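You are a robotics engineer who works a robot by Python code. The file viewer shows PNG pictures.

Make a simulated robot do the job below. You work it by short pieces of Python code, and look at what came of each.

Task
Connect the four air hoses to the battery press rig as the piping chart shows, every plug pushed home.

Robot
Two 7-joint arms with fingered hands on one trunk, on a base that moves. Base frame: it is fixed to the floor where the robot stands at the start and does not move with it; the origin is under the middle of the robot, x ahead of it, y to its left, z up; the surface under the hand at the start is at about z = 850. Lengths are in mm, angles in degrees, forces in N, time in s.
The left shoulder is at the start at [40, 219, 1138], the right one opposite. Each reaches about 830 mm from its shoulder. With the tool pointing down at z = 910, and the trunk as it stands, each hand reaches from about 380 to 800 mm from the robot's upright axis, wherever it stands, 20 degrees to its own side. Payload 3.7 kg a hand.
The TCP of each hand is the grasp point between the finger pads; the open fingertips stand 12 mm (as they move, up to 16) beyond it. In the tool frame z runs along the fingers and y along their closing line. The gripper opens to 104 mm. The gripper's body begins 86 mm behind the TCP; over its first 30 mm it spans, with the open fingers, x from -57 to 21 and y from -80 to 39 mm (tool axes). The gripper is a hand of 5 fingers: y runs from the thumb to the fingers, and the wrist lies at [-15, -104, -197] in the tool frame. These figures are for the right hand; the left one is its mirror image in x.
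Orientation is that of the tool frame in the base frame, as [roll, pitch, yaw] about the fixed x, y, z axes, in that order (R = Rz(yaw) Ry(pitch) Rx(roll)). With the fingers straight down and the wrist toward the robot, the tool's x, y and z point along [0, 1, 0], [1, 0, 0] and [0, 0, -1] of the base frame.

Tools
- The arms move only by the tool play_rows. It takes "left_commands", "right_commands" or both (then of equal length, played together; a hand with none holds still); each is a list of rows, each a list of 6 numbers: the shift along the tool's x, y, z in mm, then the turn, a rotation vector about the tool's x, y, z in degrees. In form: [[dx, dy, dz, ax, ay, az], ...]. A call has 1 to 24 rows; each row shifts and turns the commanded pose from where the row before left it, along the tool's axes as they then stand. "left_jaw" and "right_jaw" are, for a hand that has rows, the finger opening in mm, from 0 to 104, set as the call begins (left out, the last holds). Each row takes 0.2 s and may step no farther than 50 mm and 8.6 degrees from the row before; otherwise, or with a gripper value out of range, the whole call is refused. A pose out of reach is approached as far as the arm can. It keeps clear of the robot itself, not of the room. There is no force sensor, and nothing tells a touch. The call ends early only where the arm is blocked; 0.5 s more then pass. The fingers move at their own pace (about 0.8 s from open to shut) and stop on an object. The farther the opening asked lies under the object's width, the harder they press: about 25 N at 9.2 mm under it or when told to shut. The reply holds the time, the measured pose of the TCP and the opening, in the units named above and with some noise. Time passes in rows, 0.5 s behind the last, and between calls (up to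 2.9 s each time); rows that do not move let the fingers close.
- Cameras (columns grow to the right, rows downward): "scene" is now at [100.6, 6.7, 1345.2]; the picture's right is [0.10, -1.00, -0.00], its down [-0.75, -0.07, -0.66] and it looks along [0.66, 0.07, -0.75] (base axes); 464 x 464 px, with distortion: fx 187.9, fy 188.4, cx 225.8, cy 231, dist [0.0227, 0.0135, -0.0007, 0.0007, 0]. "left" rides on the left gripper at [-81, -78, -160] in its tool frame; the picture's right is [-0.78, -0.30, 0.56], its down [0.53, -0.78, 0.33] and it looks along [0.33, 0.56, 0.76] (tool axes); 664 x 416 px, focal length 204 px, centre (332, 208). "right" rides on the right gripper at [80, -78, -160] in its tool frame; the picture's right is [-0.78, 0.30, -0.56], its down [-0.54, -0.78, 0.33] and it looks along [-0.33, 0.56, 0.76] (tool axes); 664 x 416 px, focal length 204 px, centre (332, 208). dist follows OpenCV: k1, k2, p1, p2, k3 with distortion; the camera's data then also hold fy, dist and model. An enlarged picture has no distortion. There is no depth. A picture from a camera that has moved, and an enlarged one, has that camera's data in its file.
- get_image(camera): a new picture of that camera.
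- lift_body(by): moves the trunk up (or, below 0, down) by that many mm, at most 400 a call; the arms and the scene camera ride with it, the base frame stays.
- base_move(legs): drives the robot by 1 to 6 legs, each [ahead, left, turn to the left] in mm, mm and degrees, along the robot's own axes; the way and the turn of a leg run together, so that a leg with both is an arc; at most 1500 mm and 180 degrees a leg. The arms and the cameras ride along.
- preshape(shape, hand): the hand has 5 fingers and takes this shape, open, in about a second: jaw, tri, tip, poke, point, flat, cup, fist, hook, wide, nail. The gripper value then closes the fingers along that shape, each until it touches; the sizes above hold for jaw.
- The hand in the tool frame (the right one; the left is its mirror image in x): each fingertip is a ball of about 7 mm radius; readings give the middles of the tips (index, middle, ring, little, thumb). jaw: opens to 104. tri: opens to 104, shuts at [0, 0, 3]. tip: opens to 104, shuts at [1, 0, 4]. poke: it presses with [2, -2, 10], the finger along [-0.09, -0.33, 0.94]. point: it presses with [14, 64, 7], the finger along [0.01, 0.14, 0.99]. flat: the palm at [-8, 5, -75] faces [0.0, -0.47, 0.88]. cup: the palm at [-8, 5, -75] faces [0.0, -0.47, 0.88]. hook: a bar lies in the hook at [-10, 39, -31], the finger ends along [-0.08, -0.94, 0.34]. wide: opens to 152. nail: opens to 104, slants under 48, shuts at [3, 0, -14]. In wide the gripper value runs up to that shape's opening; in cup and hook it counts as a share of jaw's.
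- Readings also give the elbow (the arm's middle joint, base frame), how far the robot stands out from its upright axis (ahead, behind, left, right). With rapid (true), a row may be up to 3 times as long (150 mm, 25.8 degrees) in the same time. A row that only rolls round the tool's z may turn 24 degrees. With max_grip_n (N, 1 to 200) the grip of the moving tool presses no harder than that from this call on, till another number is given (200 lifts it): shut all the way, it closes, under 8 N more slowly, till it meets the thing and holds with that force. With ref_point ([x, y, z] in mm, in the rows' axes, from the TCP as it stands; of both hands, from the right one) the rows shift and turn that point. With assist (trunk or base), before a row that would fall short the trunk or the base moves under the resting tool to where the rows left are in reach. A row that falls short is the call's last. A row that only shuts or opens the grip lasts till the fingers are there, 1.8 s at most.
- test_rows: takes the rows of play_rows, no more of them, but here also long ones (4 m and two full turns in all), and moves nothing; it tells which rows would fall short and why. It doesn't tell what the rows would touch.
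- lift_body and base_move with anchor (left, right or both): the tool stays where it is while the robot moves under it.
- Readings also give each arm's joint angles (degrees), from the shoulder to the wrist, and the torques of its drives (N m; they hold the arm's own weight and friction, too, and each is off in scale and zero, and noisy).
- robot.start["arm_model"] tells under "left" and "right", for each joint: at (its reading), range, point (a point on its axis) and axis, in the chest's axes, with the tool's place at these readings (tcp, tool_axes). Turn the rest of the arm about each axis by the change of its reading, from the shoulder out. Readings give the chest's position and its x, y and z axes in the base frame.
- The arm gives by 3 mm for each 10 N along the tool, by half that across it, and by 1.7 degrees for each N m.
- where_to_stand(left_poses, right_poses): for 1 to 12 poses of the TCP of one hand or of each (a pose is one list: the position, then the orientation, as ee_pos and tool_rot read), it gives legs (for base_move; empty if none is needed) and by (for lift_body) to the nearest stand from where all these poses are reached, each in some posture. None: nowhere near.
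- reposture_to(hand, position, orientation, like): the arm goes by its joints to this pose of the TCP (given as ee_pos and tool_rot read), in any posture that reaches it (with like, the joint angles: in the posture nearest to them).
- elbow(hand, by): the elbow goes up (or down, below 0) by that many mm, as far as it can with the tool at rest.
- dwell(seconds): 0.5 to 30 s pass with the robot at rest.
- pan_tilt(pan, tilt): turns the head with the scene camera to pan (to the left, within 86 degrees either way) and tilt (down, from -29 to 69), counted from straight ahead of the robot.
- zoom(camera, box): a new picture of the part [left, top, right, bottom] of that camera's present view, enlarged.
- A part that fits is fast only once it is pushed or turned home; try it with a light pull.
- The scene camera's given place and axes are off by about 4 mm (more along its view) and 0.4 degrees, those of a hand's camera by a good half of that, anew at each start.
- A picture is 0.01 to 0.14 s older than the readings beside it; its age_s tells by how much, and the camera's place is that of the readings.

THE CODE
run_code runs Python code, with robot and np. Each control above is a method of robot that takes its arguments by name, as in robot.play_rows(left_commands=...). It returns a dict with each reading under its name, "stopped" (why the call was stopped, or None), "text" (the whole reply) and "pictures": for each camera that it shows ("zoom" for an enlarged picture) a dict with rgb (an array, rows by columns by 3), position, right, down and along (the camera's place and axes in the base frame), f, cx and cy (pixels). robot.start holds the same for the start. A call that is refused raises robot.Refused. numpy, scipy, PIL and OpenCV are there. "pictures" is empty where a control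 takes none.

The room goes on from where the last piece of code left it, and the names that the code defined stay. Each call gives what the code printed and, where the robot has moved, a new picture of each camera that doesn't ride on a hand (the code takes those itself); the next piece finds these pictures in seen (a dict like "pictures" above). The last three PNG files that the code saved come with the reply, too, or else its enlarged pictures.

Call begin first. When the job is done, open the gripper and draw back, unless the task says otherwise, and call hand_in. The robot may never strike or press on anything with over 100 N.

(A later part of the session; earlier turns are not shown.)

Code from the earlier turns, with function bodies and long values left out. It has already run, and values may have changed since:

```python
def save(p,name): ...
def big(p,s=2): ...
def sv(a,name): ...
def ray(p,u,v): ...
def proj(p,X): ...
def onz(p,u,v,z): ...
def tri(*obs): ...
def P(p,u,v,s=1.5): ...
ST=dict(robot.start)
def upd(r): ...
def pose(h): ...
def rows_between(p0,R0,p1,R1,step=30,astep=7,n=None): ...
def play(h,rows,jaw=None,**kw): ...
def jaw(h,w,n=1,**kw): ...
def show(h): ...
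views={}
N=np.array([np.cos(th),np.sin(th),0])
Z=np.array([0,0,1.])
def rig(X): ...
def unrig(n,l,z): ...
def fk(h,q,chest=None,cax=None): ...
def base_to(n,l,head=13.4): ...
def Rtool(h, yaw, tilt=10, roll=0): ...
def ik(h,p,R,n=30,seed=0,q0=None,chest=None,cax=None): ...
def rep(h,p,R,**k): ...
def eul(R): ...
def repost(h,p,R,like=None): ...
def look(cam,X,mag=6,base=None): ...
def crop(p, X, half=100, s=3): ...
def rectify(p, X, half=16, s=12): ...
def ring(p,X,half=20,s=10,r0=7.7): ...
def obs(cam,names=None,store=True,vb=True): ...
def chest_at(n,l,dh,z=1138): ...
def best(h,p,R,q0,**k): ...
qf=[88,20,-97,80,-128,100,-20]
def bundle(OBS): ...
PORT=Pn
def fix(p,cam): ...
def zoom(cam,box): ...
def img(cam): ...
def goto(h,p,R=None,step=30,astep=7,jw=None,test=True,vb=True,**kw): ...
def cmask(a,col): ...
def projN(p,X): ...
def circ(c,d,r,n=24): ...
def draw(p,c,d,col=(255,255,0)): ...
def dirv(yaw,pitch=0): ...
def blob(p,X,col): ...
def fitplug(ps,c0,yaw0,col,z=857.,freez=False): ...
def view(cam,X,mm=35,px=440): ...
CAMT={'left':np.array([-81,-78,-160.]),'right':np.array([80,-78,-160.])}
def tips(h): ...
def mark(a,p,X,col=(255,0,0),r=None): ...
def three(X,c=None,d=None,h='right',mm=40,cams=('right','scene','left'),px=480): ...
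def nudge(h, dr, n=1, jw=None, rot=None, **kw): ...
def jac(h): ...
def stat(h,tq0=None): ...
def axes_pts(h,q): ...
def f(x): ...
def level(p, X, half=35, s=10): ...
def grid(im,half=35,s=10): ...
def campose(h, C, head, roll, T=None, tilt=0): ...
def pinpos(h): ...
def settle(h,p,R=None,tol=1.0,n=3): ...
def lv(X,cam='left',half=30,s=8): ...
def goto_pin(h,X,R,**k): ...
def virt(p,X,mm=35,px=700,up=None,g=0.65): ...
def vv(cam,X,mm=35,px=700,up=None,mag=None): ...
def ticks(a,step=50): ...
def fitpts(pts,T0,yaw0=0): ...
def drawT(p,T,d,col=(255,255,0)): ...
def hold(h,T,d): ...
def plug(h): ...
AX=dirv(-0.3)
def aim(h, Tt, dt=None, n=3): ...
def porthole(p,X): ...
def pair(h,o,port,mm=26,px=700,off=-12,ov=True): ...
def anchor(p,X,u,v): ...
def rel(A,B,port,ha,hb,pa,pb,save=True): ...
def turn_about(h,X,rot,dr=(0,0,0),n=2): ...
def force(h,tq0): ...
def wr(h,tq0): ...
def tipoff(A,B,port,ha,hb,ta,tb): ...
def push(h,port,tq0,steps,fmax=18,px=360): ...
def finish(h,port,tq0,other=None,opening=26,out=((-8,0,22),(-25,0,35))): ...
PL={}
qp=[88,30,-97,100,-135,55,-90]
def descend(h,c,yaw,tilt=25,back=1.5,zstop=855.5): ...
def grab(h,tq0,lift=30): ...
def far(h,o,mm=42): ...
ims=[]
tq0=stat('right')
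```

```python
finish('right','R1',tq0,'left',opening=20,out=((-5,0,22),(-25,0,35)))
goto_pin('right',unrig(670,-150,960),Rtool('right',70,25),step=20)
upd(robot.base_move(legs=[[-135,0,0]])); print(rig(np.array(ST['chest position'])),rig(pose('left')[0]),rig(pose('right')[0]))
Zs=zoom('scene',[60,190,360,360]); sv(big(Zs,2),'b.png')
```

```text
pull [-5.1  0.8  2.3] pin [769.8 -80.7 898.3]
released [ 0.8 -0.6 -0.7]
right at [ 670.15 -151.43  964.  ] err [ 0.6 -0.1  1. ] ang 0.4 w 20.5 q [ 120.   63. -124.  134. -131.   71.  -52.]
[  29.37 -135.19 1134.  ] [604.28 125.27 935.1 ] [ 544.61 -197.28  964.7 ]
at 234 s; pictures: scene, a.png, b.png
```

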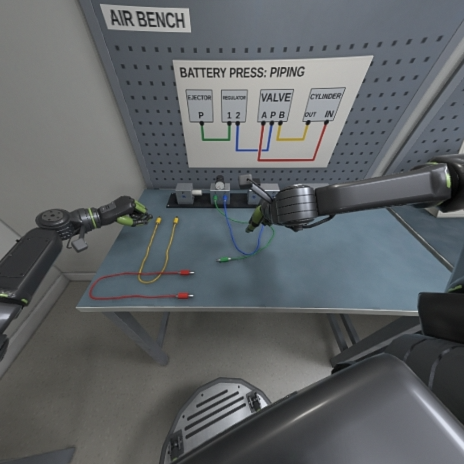

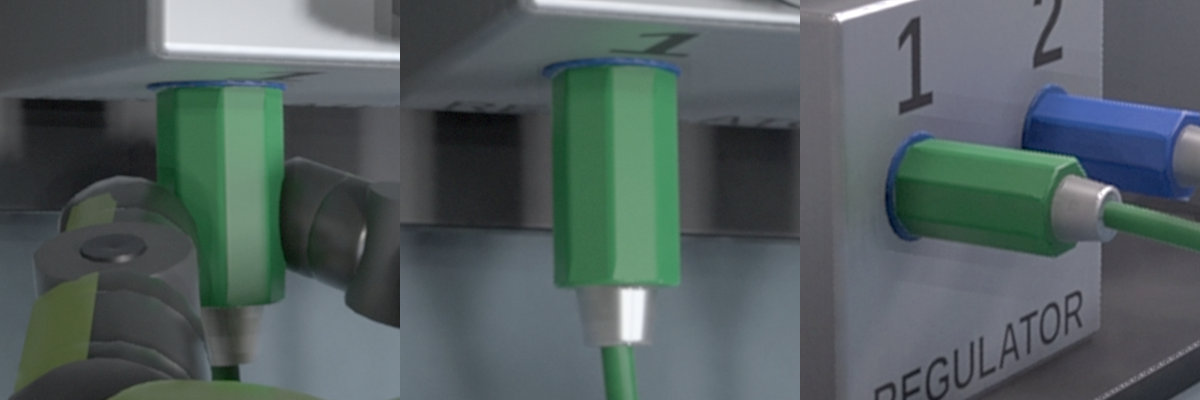

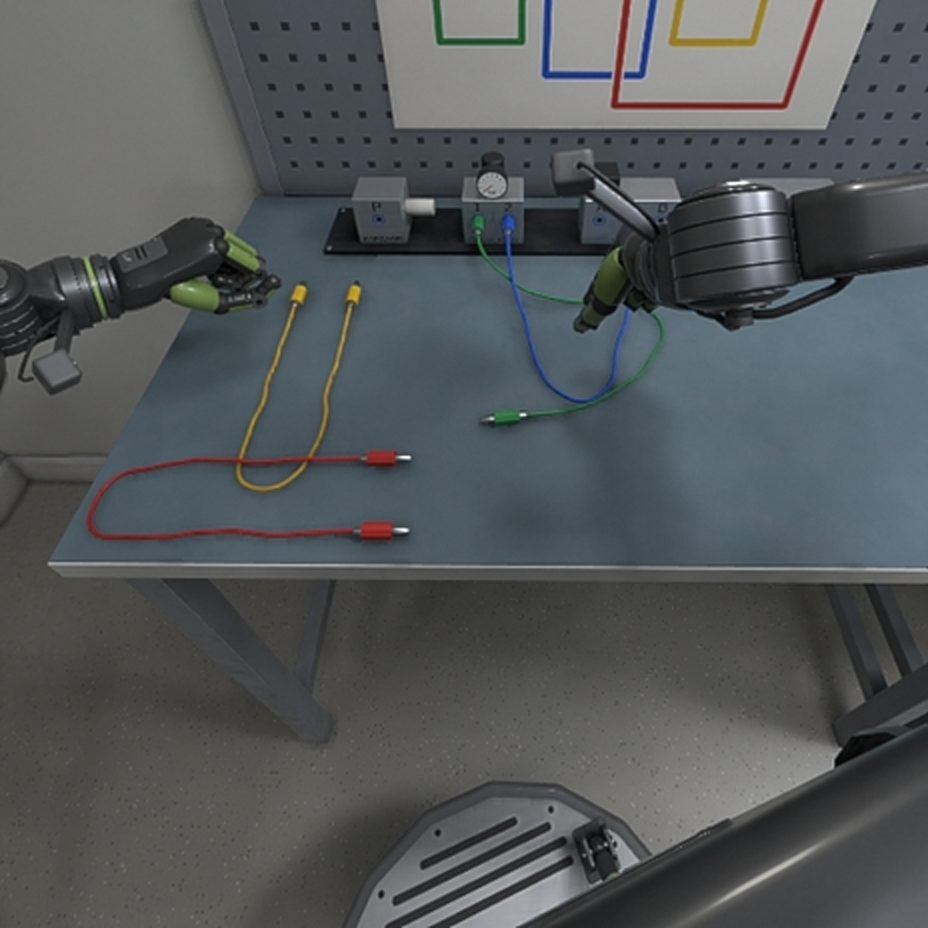

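```python
def locate(h,c0,yaw0,col,hover=(0,0,75),cams=None,tilt=25):
    c,y=fitplug([view('scene',c0)],c0,yaw0,col)
    goto_pin(h,c-dirv(y)*45+unrig(*hover),Rtool(h,y,tilt),step=20)
    A=view(h,c); c2,y2=fitplug([A],c,y,col)
    sv(draw(A,c2,dirv(y2)),'b.png')
    return 0.4*c+0.6*c2,0.5*(y+y2)
g2,yaw=locate('right',onz(Zs,505/2,417/2,857),95,'g')
tq0=descend('right',g2,yaw,back=2.5)
ps=three(g2,g2,dirv(yaw),px=420)
```

```text
plug ['scene'] [ 497.88 -120.53  857.  ] yaw 99.6 rms 0.2 bias [-0.22]
right at [ 506.31 -166.88  934.  ] err [ 0.7 -0.6 -1. ] ang 0.4 w 20.5 q [ 115.   69. -124.  133. -129.   48.  -81.]
plug ['right'] [ 500.28 -120.87  857.  ] yaw 98.4 rms 0.17 bias [-0.13]
right at [ 500.47 -123.65  888.5 ] err [ 0.5  0.9 -1.5] ang 0.4 w 25.9 q [ 103.   59. -122.  131. -144.   51.  -64.]
right at [ 500.1  -123.46  873.1 ] err [0.2 1.1 2.1] ang 0.1 w 25.9 q [ 100.   58. -122.  130. -148.   51.  -63.]
pin [ 499.4 -123.5  867.4] w 25.9 idx [ 1.5 20.8  4.6] th [ -0.5 -21.9   2.9] tq [ 6.94 -0.89  6.36  0.85 -0.53 -0.17 -0.09] 
pin [ 498.5 -124.4  859. ] w 29.9 idx [ 1.5 20.8  4.6] th [  0.1 -22.7   1.9] tq [ 4.74 -1.8   3.77  0.66 -0.18  0.19 -0.14] F [ 0.8  0.7 -6.3]
wr 0.5 steps 5
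at 241 s; pictures: scene, b.png, a.png
```

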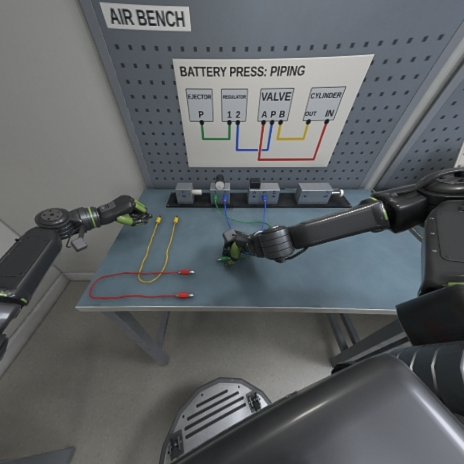

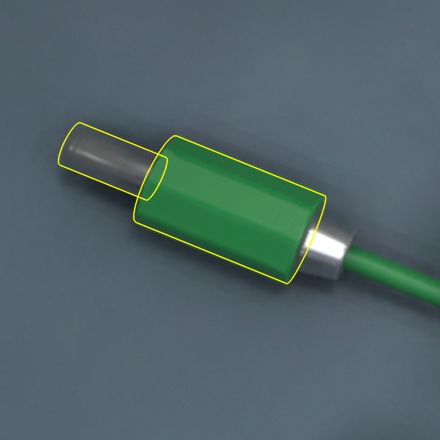

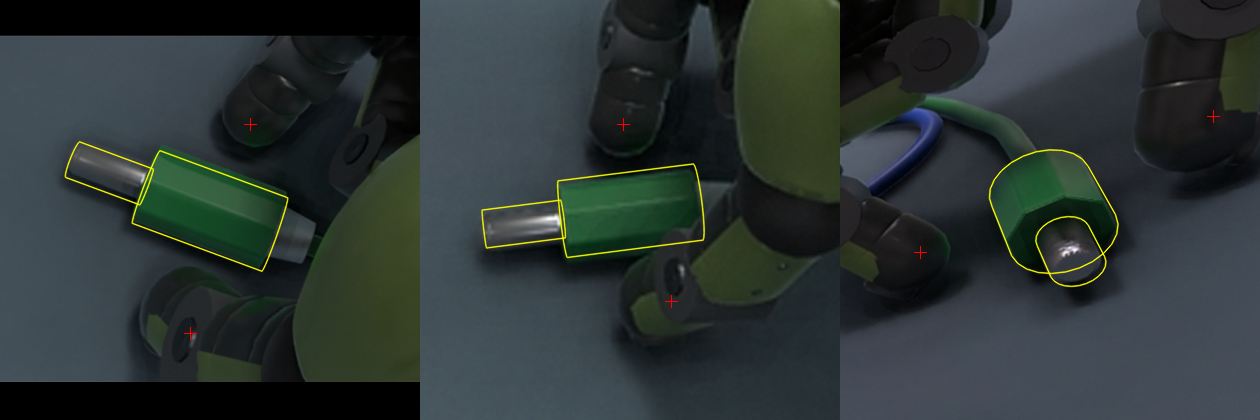

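```python
def grab(h,tq0,lift=30):
    jaw(h,0,max_grip_n=6); jaw(h,0,n=2,max_grip_n=200); stat(h,tq0)
    nudge(h,(0,0,lift),n=max(2,int(lift/6))); stat(h,tq0)
nudge('right',(0,0,1))
grab('right',tq0,lift=12)
p,R=campose('left',unrig(425,290,1000),-55,42); goto('left',p,R)
goto_pin('right',unrig(510,-50,868),Rtool('right',90,25),step=8); stat('right')
goto_pin('right',unrig(530,20,870),Rtool('right',70,25),step=8); stat('right')
sv(big(img('left'),1.5),'a.png')
```

```text
pin [ 499.6 -123.7  857.3] w 8.0 idx [ 1.7 11.7  5.3] th [  2.  -10.7   3.2] tq [ 5.74 -0.68  5.04  0.45 -0.37  0.21 -0.11] F [ 0.7 -0.7 -2.9]
pin [ 498.8 -123.5  868.3] w 7.9 idx [ 2.2 10.8  3.5] th [  1.5 -11.8   3.1] tq [ 7.28 -1.94  6.46  0.77 -0.42 -0.07 -0.09] F [ 0.  -0.  -0.4]
tcp [586. 201. 933.] wrist [ 478.  381. 1010.]
left at [584.82 202.79 932.  ] err [-1.2  1.5 -1.3] ang 0.2 w 0.0 q [ 62.  25. -41.  43. 124. -71. -83.]
right at [510.76 -51.98 871.9 ] err [ 0.8 -0.6  0.9] ang 0.3 w 9.8 q [  94.   41. -115.  122. -147.   64.  -49.]
pin [510.8 -50.6 868.9] w 9.8 idx [ 2.2 10.8  3.5] th [  3.3 -11.8   2.6] tq [ 8.96 -0.76  6.7   0.19 -0.53  0.12 -0.03] 
right at [529.59  17.14 874.4 ] err [ 0.1 -1.6  1.4] ang 0.1 w 9.5 q [  92.   21. -109.  107. -137.   82.  -34.]
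pin [530.1  18.4 871.4] w 9.5 idx [ 0.6 11.   4. ] th [  3.3 -11.8   2.6] tq [10.31  0.34  6.52  0.16 -0.63  0.14 -0.07]
at 252 s; pictures: scene, a.png
```

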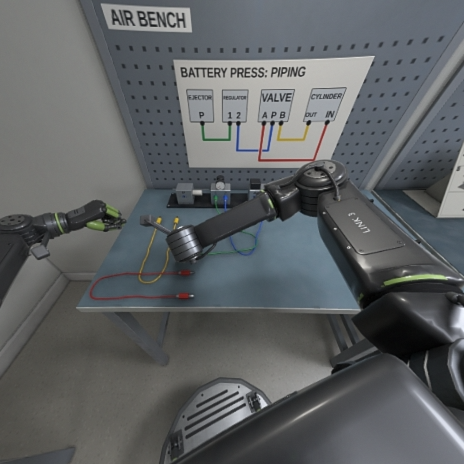

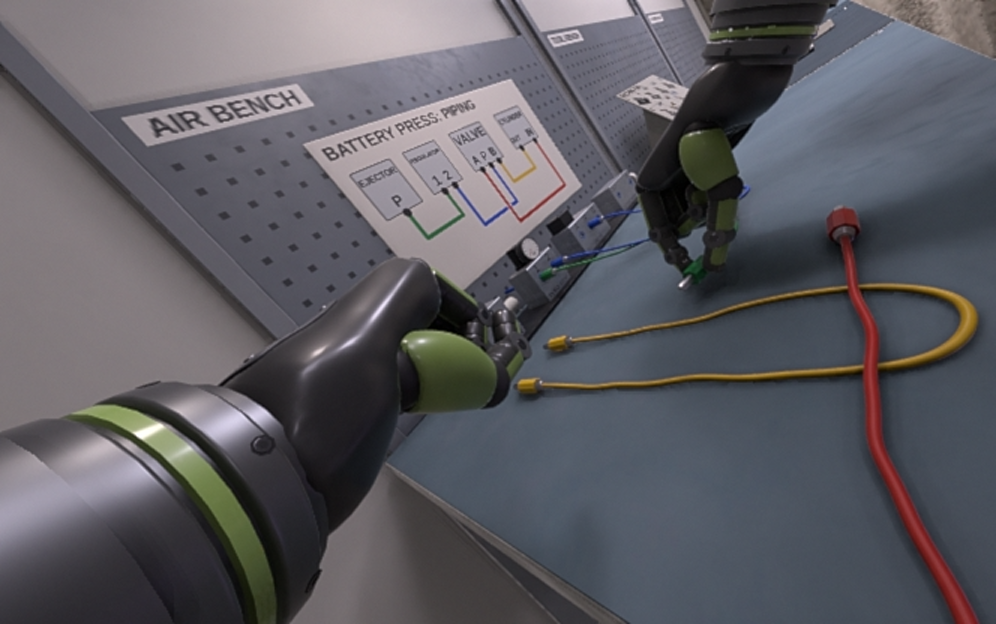

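```python
goto_pin('right',unrig(545,-10,903),Rtool('right',45,25,5),step=10,astep=5); stat('right')
upd(robot.base_move(legs=[[135,0,0]])); print(rig(np.array(ST['chest position'])),rig(pose('left')[0])); stat('right')
goto_pin('right',PORT['EP']-58*N+Z*2,Rtool('right',0,25,15),step=12,astep=5)
stat('right')
A,B=far('right','left')
```

```text
right at [543.45 -10.12 906.6 ] err [-0.7  1.1  0.6] ang 0.3 w 9.5 q [  93.   19. -102.  103. -125.   97.  -20.]
pin [544.3  -9.  903.6] w 9.5 idx [ 0.6 11.   4. ] th [  3.3 -11.8   2.6] tq [10.65  0.42  6.7  -0.18 -0.49  0.39 -0.08] 
[ 155.95  -88.86 1136.3 ] [712.44 247.02 931.1 ]
pin [669.   34.4 902.5] w 9.5 idx [ 0.6 11.   4. ] th [  3.3 -11.8   2.6] tq [10.83  0.63  6.49 -0.18 -0.53  0.4   0.02] 
right at [730.72  49.3  902.6 ] err [1.1 0.2 0.3] ang 0.2 w 10.6 q [  88.    6.  -94.   67. -114.  105.    0.]
pin [732.1  50.1 899.7] w 10.6 idx [ 3.1 11.   3.3] th [  1.7 -13.3   3.1] tq [12.08  0.05  5.55 -0.01 -0.42  0.32 -0.12]
at 259 s; pictures: scene, a.png
```

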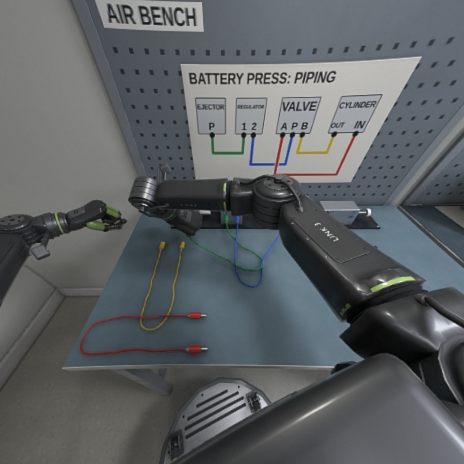

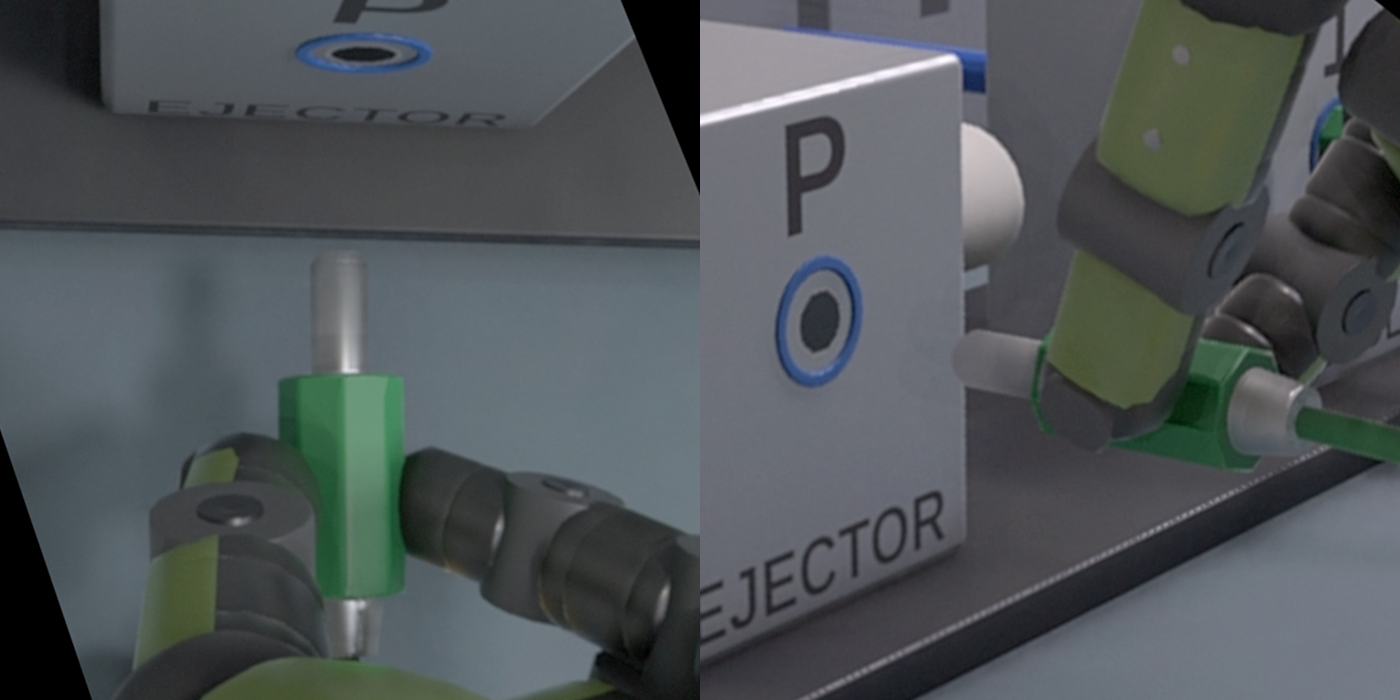

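```python
e,T,d=rel(A,B,'EP',(363,54),(120,321),[(0,338,256),(15,341,380),(41,345,594)],[(0,265,356),(41,549,407),(48,601,418)],save=False)
hold('right',T,d)
aim('right',PORT['EP']-AX*4.5,AX); tq0=stat('right')
A,B=pair('right','left','EP',mm=26,off=-14,ov=False)
```

```text
tip [764.1  52.8 897.5] yaw 0.1 pitch -0.8 res [ 0.2 -0.3 -0.1 -0.4 -0.5 -0.  -0.1  0.1  0.4  0.1  0.5 -0.1]
to hole [25.  -2.9 -0. ]
in hand (array([27.8 , -2.  , 19.34]), array([0.9 , 0.  , 0.43]))
tip now [784.5  50.9 898.4] dir [ 1.   -0.01  0.  ]
pin [752.5  48.4 900. ] w 9.8 idx [ 0.8 11.4  4.1] th [  1.7 -13.3   3.1] tq [12.3  -1.01  5.62 -0.52 -0.35  0.27 -0.09] 
right pred tip [338. 221.] port [350. 164.] | left pred tip [242. 320.] port [205. 320.] |
at 261 s; pictures: scene, a.png
```

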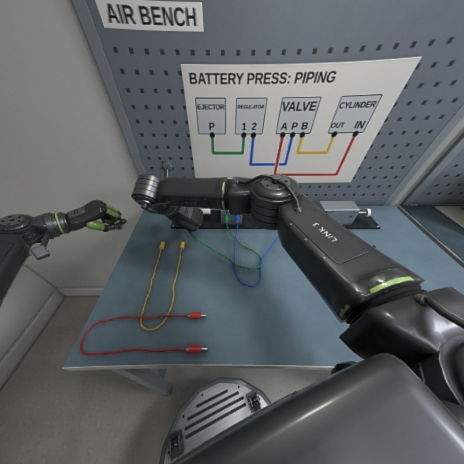

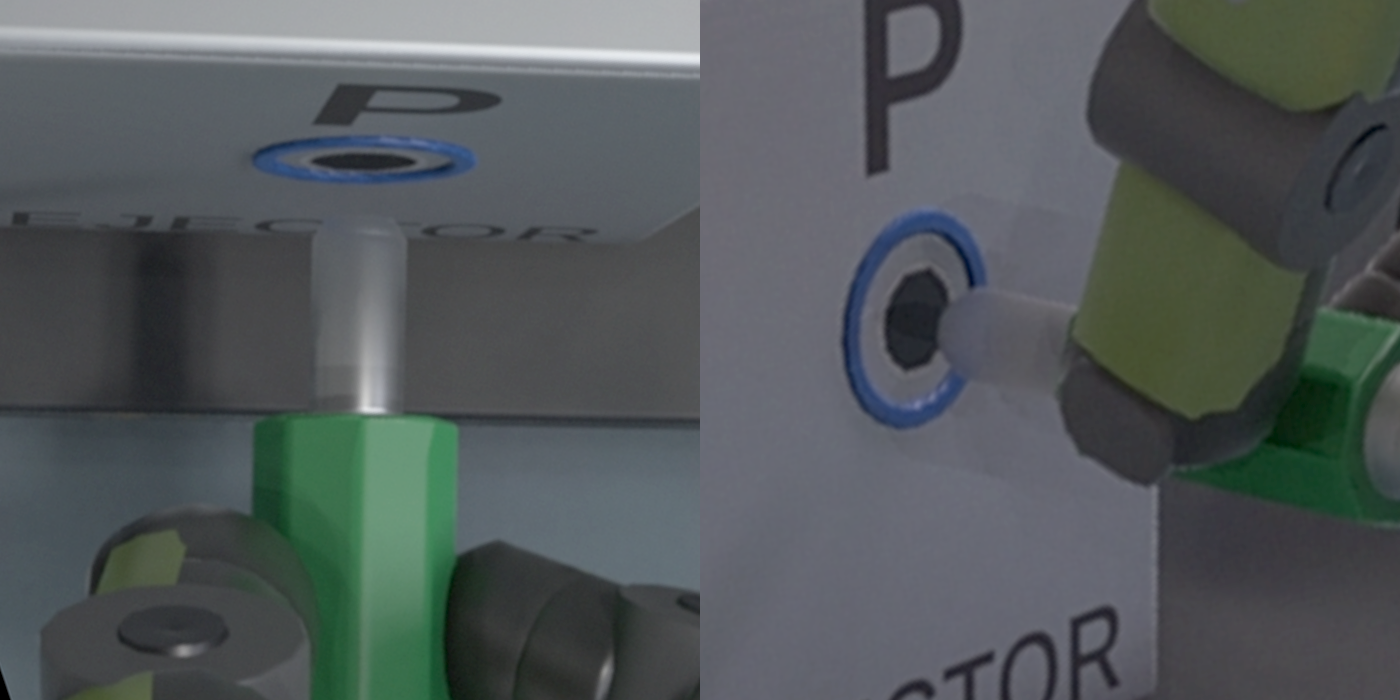

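```python
e=tipoff(A,B,'EP',(364,161),(217,319),(360,220),(259,330))
nudge('right',(e[0]+2.5,e[1],e[2]),n=2); stat('right',tq0)
A,B=pair('right','left','EP',mm=20,off=-10,ov=False,px=480)
```

```text
to hole [ 4.4 -0.3  0.1] res [0.05 0.05]
pin [759.1  47.  899.3] w 9.7 idx [ 0.8 11.4  4.1] th [  1.7 -13.3   3.1] tq [12.24 -0.46  5.25 -0.71 -0.48  0.3  -0.06] F [ 0.8 -0.5 -0.4]
right pred tip [244.  96.] port [240. 121.] | left pred tip [131. 214.] port [148. 221.] |
at 262 s; pictures: scene, a.png
```

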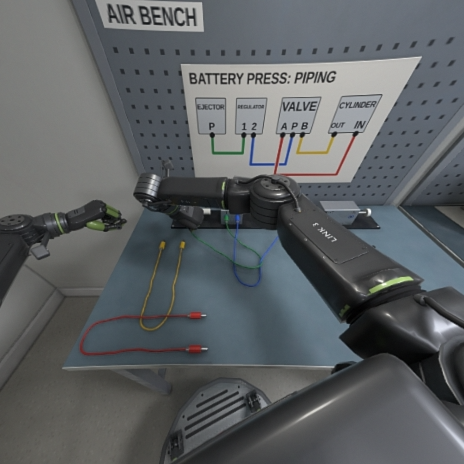

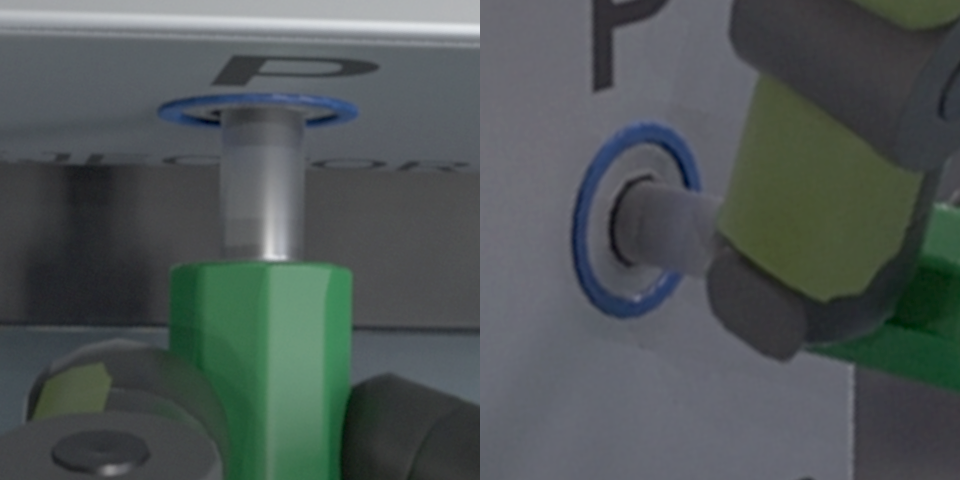

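```python
push('right','EP',tq0,[5,5,(5,0.7,0),(4,0.5,0),3,2])
```

```text
pin [759.9  46.7 898.7] F [ 5.   1.9 -0.5] w 8.4
pin [766.5  49.2 897.4] F [ 6.   0.2 -2.1] w 8.3
pin [768.6  49.3 898.4] F [10.5  1.3 -3.2] w 8.5
pin [771.4  48.3 899. ] F [14.8  2.3 -3.9] w 8.4
pin [774.6  48.9 899.2] F [14.4  2.  -3.7] w 8.0
pin [777.8  49.6 900.1] F [14.5  1.9 -4.8] w 7.2
at 266 s; pictures: scene, a.png
```

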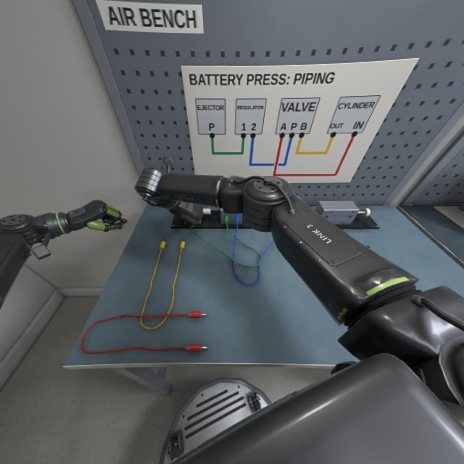

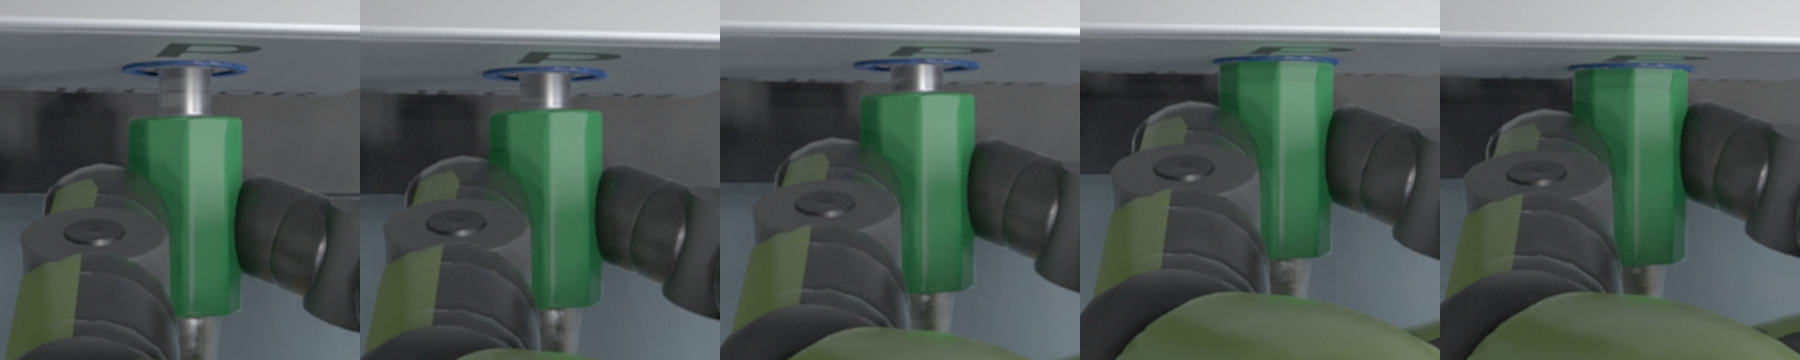

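```python
finish('right','EP',tq0,'left',opening=24,out=((-6,-5,22),(-25,0,45)))
goto_pin('right',unrig(700,-100,990),Rtool('right',45,25),step=25)
goto_pin('right',unrig(680,-220,1010),Rtool('right',85,15),step=25)
goto('left',pose('left')[0]+unrig(-40,-40,70))
upd(robot.base_move(legs=[[-160,0,0]])); upd(robot.base_move(legs=[[0,0,-20]]))
upd(robot.pan_tilt(pan=0,tilt=45))
print(ST['robot x, y, heading'],rig(np.array(ST['chest position'])),rig(pose('left')[0]),rig(pose('right')[0]))
Zs=zoom('scene',[70,170,380,340]); sv(big(Zs,2),'b.png')
```

```text
pull [-3.7 -0.7 -1.5] pin [774.   49.  898.6]
released [ 1.  -0.8 -0.9]
right at [ 696.97 -102.31  992.9 ] err [-2.  -1.3 -0.1] ang 0.5 w 24.4 q [ 112.   42. -110.  120. -118.   94.  -29.]
right at [ 681.9  -218.17 1012.3 ] err [ 2.   2.7 -0.9] ang 0.2 w 24.0 q [ 123.   77. -112.  127. -112.   71.  -96.]
left at [ 670.85  205.32 1002.1 ] err [-0.9  0.5  0.8] ang 0.1 w 0.0 q [ 59.  36. -44.  72. 124. -59. -65.]
[37.1, -139.1, 13.2] [   4.44 -146.21 1136.4 ] [ 589.91  -50.28 1001.2 ] [ 453.78 -449.09 1011.9 ]
at 282 s; pictures: scene, a.png, b.png
```

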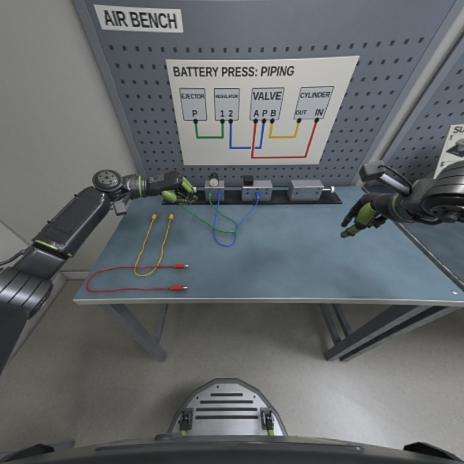

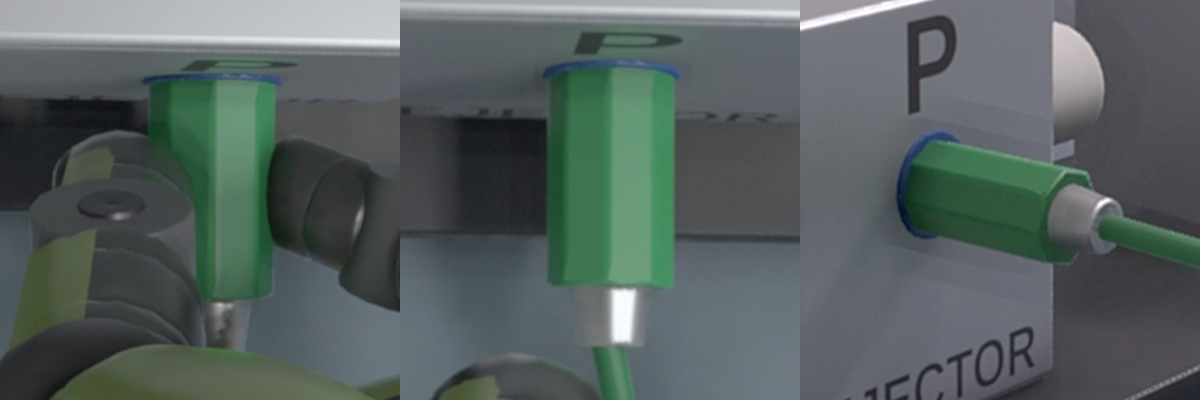

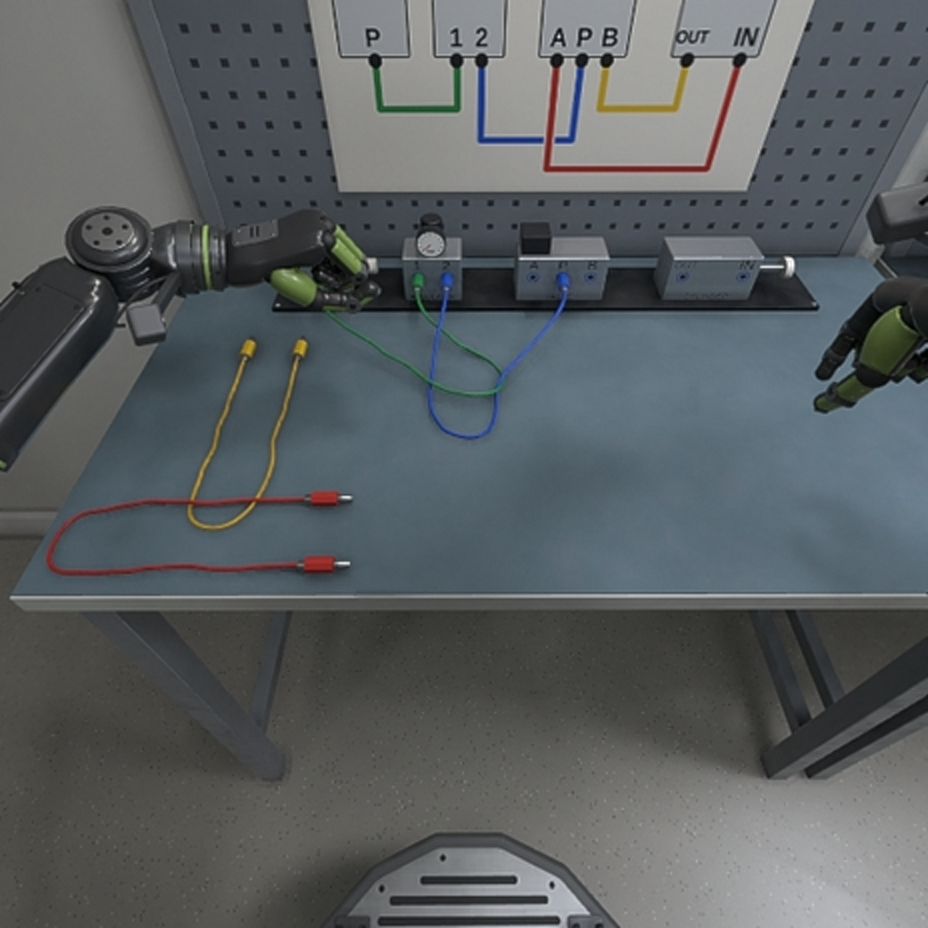

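```python
upd(robot.pan_tilt(pan=-80,tilt=40)); V2=img('scene')
upd(robot.pan_tilt(pan=-35,tilt=35)); V3=img('scene')
upd(robot.pan_tilt(pan=0,tilt=45))
sv(np.hstack([big(V2,2),big(views[(-60,45)],2)]),'a.png'); sv(big(V3,2),'b.png')
```

```text
at 287 s; pictures: scene, a.png, b.png
```

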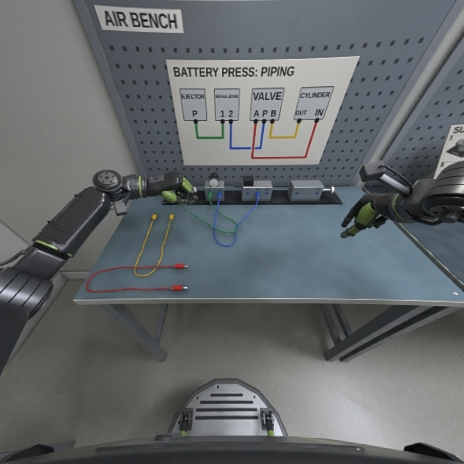

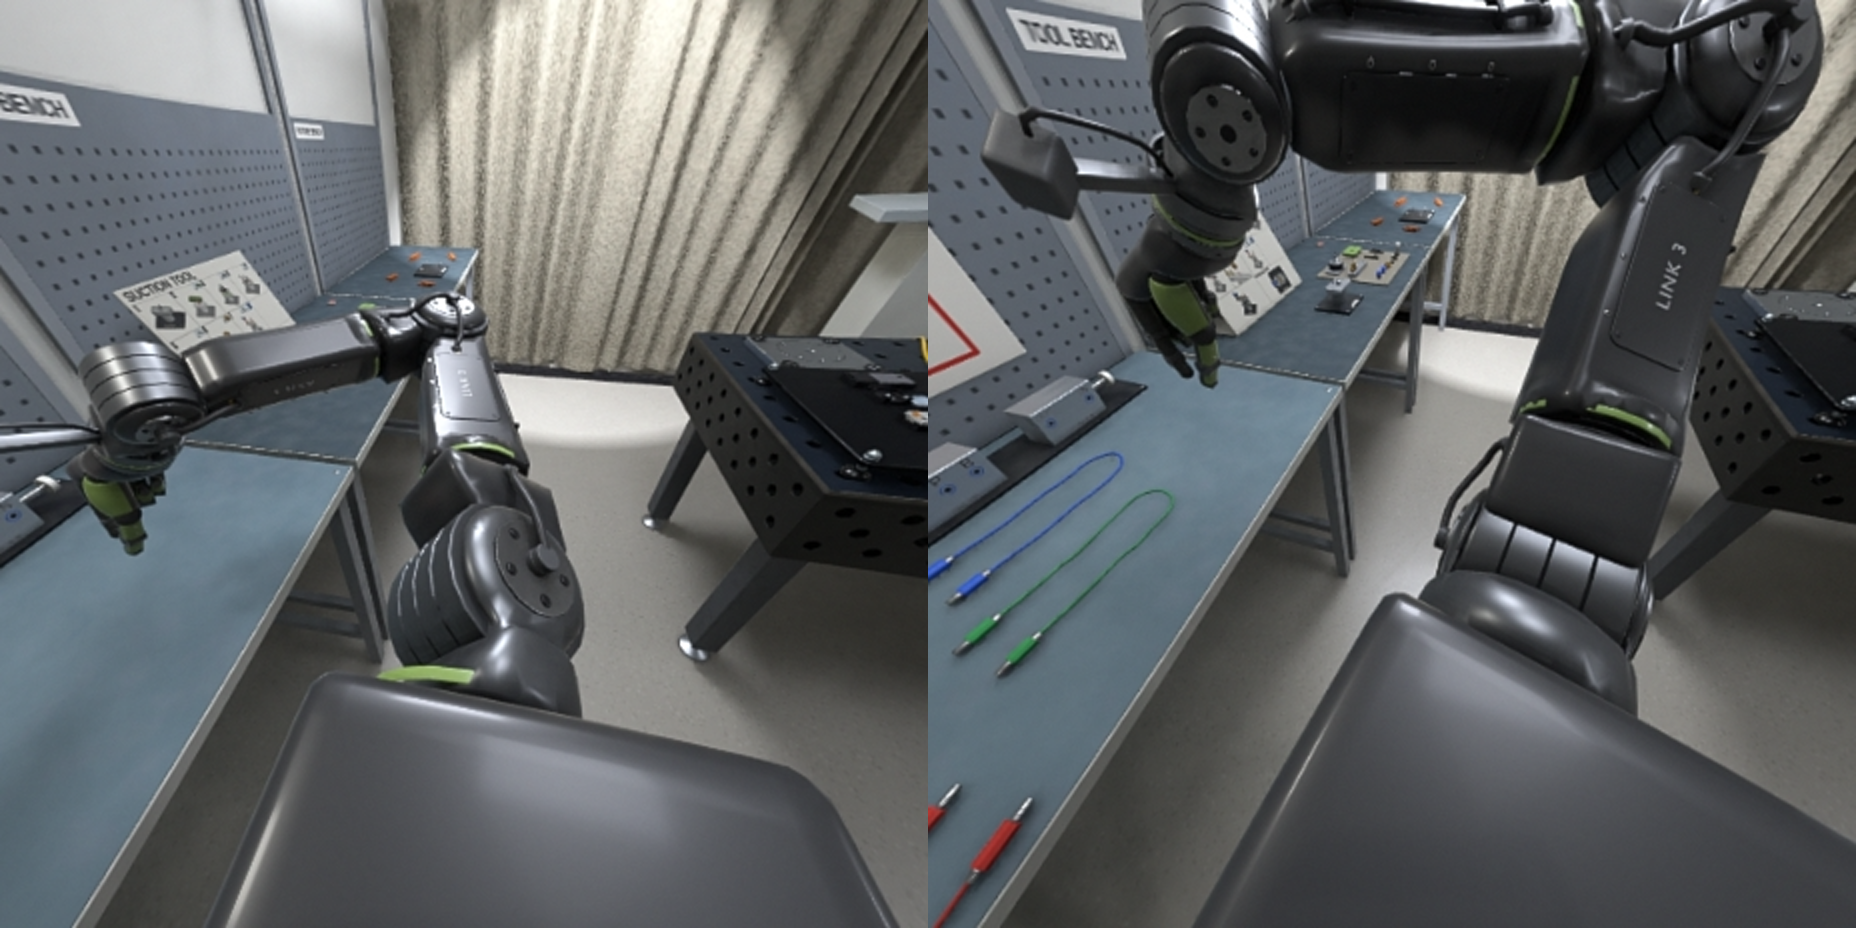

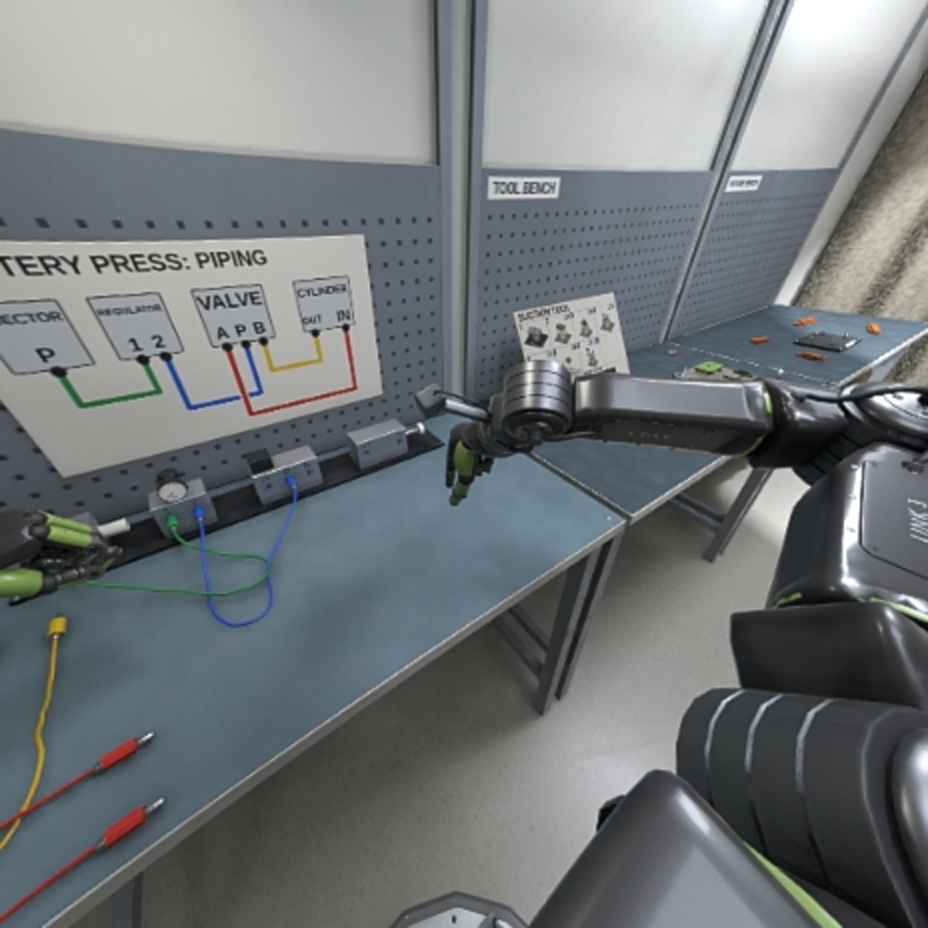

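```python
V1=views[(-60,45)]
print('foot',rig(onz(*P(V2,695,652,2),0)),rig(onz(*P(V2,655,523,2),0)))
X,e=tri(P(V2,824,490,2),P(V1,1795-928,437,2)); print('black table corner',rig(X),e)
print('sign',rig(onz(*P(V1,1237-928,335,2),850)),rig(onz(*P(V1,1302-928,285,2),850)))
X,e=tri(P(V2,113,290,2),P(V3,513,312,2)); print(rig(X),e)
print('stuff',rig(onz(*P(V1,1335-928,312,2),850)))
r1=PL['r1'][0]; r2=PL['r2'][0]
for b in [(-70,-146,0,1138),(-50,-220,0,1138)]:
    k=chest_at(*b); print(b,[best('left',X,Rtool('left',-90,25),qp,**k) for X in (r1,r2,unrig(420,-330,857))])
for b in [(165,-400,0,1138),(160,-250,-20,1138),(160,-330,-20,1138),(160,-395,-20,1138)]:
    k=chest_at(*b); print(b)
    for n,ro in (('VA',0),('VB',0),('OUT',-10),('IN',-15)):
        pc=PORT[n]+unrig(-215,-335,103); Ro=Rtool('right',90+55,0,-42)
        print('   ',n,best('left',PORT[n]-15*N,Rtool('left',0,25,ro),qf,**k),best('right',pc-Ro@CAMT['right'],Ro,[60,30,-45,60,-56,55,100],**k))
campose('right',PORT['VA']+unrig(-215,-335,103),55,42,PORT['VA'])
show('left');show('right')
```

```text
foot [-687.94 -966.8     0.  ] [ -696.51 -1558.7      0.  ]
black table corner [-626.34 -941.1   792.93] [0.94 0.94]
sign [ 711.8  -927.75  850.  ] [  692.97 -1315.94   850.  ]
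[ 867.95 -940.21 1115.35] [1.51 1.51]
stuff [  504.78 -1147.77   850.  ]
(-70, -146, 0, 1138) [([66, 54, -80, 108, -129, 46, -108], 34), ([52, 59, -69, 124, -139, 55, -102], 19), ([83, -1, -103, 85, -139, 59, -67], 22)]
(-50, -220, 0, 1138) [([64, 66, -79, 110, -120, 40, -120], 34), ([43, 73, -60, 125, -130, 44, -112], 18), ([82, 13, -102, 102, -144, 62, -66], 20)]
(165, -400, 0, 1138)
    VA ([99, 13, -118, 76, -112, 92, -17], 23) ([65, 51, -78, 95, -37, 12, 109], 49)
    VB ([96, 0, -116, 65, -109, 94, -16], 20) ([56, 57, -65, 90, -33, 26, 102], 53)
    OUT ([90, -17, -106, 42, -111, 93, -20], 6) ([42, 59, -41, 75, -37, 50, 99], 64)
    IN None ([47, 59, -40, 57, -34, 66, 92], 48)
(160, -250, -20, 1138)
    VA ([101, 16, -123, 77, -101, 97, -3], 17) ([68, 27, -71, 57, -32, 48, 95], 50)
    VB ([97, 2, -119, 59, -100, 100, -8], 14) ([71, 26, -69, 38, -30, 64, 88], 36)
    OUT None None
    IN None None
(160, -330, -20, 1138)
    VA ([103, 30, -123, 90, -107, 97, -3], 18) ([70, 25, -79, 66, -30, 35, 98], 47)
    VB ([101, 16, -123, 77, -101, 97, -3], 17) ([68, 28, -72, 57, -31, 48, 94], 50)
    OUT ([95, 0, -113, 55, -100, 96, -6], 19) ([75, 17, -64, 11, -33, 81, 81], 8)
    IN ([87, -19, -102, 20, -110, 94, -19], 4) None
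(160, -395, -20, 1138)
    VA ([103, 42, -121, 97, -114, 98, -6], 17) ([73, 20, -85, 70, -27, 25, 98], 43)
    VB ([103, 27, -123, 88, -106, 97, -2], 18) ([69, 25, -76, 65, -32, 37, 98], 48)
    OUT ([99, 12, -117, 72, -100, 93, -1], 21) ([70, 27, -69, 44, -30, 60, 90], 41)
    IN ([94, 0, -111, 54, -101, 93, -5], 22) None
tcp [ 733. -487.  934.] wrist [ 625. -667. 1011.] px [259. 169.]
left t 286.6 pos [585.6, 87.8, 1001.2] rot [137.9, -0.1, 27.9] w 0.0 
  q [59.0, 35.8, -43.5, 72.1, 124.0, -59.4, -64.9] elb [214.1, 303.1, 1012.9] 
  tq [14.89, 2.69, 4.24, 2.3, 0.87, 0.42, 0.1]
right t 286.6 pos [545.5, -331.7, 1011.8] rot [180.0, -15.2, 77.9] w 24.0 
  q [122.5, 76.8, -112.4, 126.7, -112.2, 71.2, -96.1] elb [273.7, -624.5, 1180.2] 
  tq [5.22, -6.74, 6.84, -1.33, -0.45, -0.3, -0.03]
at 287 s; pictures: none, as the robot has not moved
```

```python
upd(robot.base_move(legs=[[-65,-55,0]])); print(rig(np.array(ST['chest position'])))
upd(robot.preshape(shape='fist',hand='right'))
goto_pin('left',unrig(470,30,1050),Rtool('left',-90,20),step=25)
pl=pose('left')[0]; R=Rtool('left',-90,25)
like=best('left',pl,R,[80,60,-75,115,-110,55,-120]); print(like); show('left')
```

```text
[ -62.67 -199.2  1136.  ]
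left at [ 468.76   32.35 1053.  ] err [-1.2  1.2 -0.1] ang 0.2 w 0.0 q [ 85.  61. -64. 104.  79. -71.  50.]
([93, 64, -76, 103, -94, 63, -130], 41)
left t 292.8 pos [448.5, 140.1, 1053.0] rot [179.8, 20.0, 103.2] w 0.0 
  q [84.9, 60.6, -64.5, 103.8, 79.4, -71.3, 49.7] elb [81.1, 315.2, 1127.2] 
  tq [11.67, 0.43, 5.39, -1.64, -0.24, 0.62, 0.0]
at 293 s; pictures: scene
```

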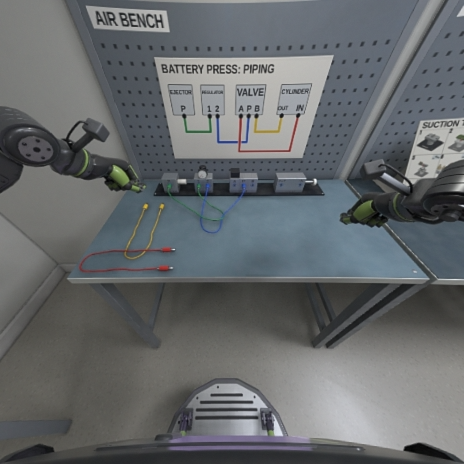

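```python
repost('left',pl,R,like=like[0])
upd(robot.preshape(shape='tip',hand='left')); jaw('left',28,n=4)
r2,yaw=locate('left',PL['r2'][0],-90,'r')
tq0=descend('left',r2,yaw,back=2.5)
ps=three(r2,r2,dirv(yaw),h='left',cams=('left','scene'),px=420)
```

```text
left t 297.5 pos [448.5, 140.9, 1054.1] rot [179.7, 24.8, 103.3] w 0.0 
  q [90.6, 64.0, -74.4, 103.7, -94.7, 62.7, -130.2] elb [63.2, 317.1, 1145.6] 
  tq [11.63, 0.35, 5.7, -1.54, -0.2, -1.02, 0.09]
plug ['scene'] [375.73  -8.28 857.  ] yaw -89.5 rms 0.17 bias [-0.26]
left at [373.93  37.77 933.2 ] err [-1.4 -0.3 -1.8] ang 0.2 w 26.2 q [  75.   80.  -80.  126. -112.   46. -118.]
plug ['left'] [376.79  -8.45 857.  ] yaw -89.7 rms 0.15 bias [-0.15]
left at [377.11  -5.85 890.6 ] err [ 0.8 -1.4  0.6] ang 0.5 w 26.2 q [  69.   72.  -82.  126. -127.   45. -106.]
left at [375.62  -3.03 871.4 ] err [-0.7  1.5  0.4] ang 0.3 w 26.2 q [  66.   72.  -83.  125. -131.   43. -104.]
pin [375.5  -6.4 866.9] w 26.2 idx [-0.7 20.1  4.1] th [ -0.3 -22.3   3. ] tq [ 7.5   3.54  4.84  0.66 -0.46 -0.69  0.08] 
pin [375.5  -5.3 859.3] w 24.7 idx [-0.8 15.8  3. ] th [ -2.6 -15.7   2.4] tq [ 5.93  3.57  2.77 -0.43 -0.04 -0.08 -0.13] F [-0.5 -0.  -5.1]
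wr 0.77 steps 6
at 310 s; pictures: scene, b.png, a.png
```

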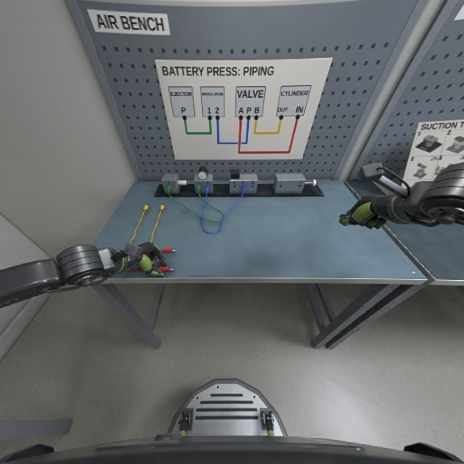

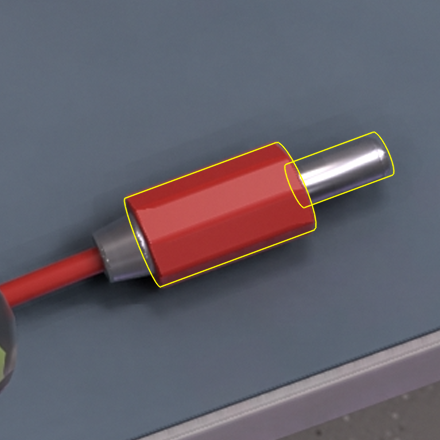

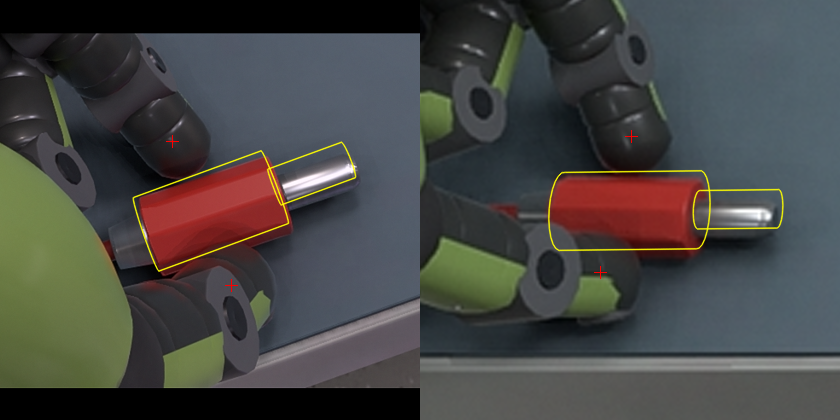

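```python
nudge('left',(0,0,1))
grab('left',tq0,lift=15)
ps=three(pinpos('left'),h='left',cams=('left','scene'),px=420)
goto('right',pose('right')[0]+unrig(40,-130,20))
goto_pin('left',unrig(395,-150,876),Rtool('left',-85,25),step=10); stat('left')
goto_pin('left',unrig(425,-300,876),Rtool('left',-80,25),step=10); stat('left')
sv(big(zoom('scene',[70,160,350,300]),2),'b.png')
```

```text
pin [375.5  -6.7 858. ] w 9.5 idx [-1.4  9.6  3.2] th [ -1.  -14.3   1.7] tq [ 7.37  3.21  3.74 -0.29 -0.49 -0.4   0.03] F [ 1.8 -0.4 -3.3]
pin [375.6  -5.1 871.9] w 9.6 idx [-1.1  8.2  4.1] th [  0.6 -14.7   2.9] tq [ 8.2   3.42  4.54  0.21 -0.46 -0.8   0.03] F [ 1.  -0.5 -0.4]
right at [ 424.5  -632.39 1032.3 ] err [-3.   0.4 -0.8] ang 0.2 w 95.7 q [ 121.   83. -108.  104. -102.   66. -126.]
left at [ 395.69 -150.09  879.2 ] err [ 0.8 -1.5  0.2] ang 0.3 w 10.4 q [  69.   44.  -84.  123. -145.   67.  -80.]
pin [ 395.8 -151.5  876.2] w 10.4 idx [-1.   9.1  3.2] th [ -0.7 -14.2   2.6] tq [11.38  1.29  4.54  1.02 -0.84 -0.58  0.11] 
left at [ 423.2  -298.71  879.1 ] err [-1.6 -0.1  0.1] ang 0.1 w 10.4 q [  71.   13.  -85.  103. -149.   79.  -71.]
pin [ 423.4 -300.1  876.1] w 10.4 idx [-1.   9.1  3.2] th [ -0.7 -14.2   2.6] tq [14.43 -0.71  5.24  0.86 -0.78 -0.26  0.1 ]
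at 324 s; pictures: scene, a.png, b.png
```

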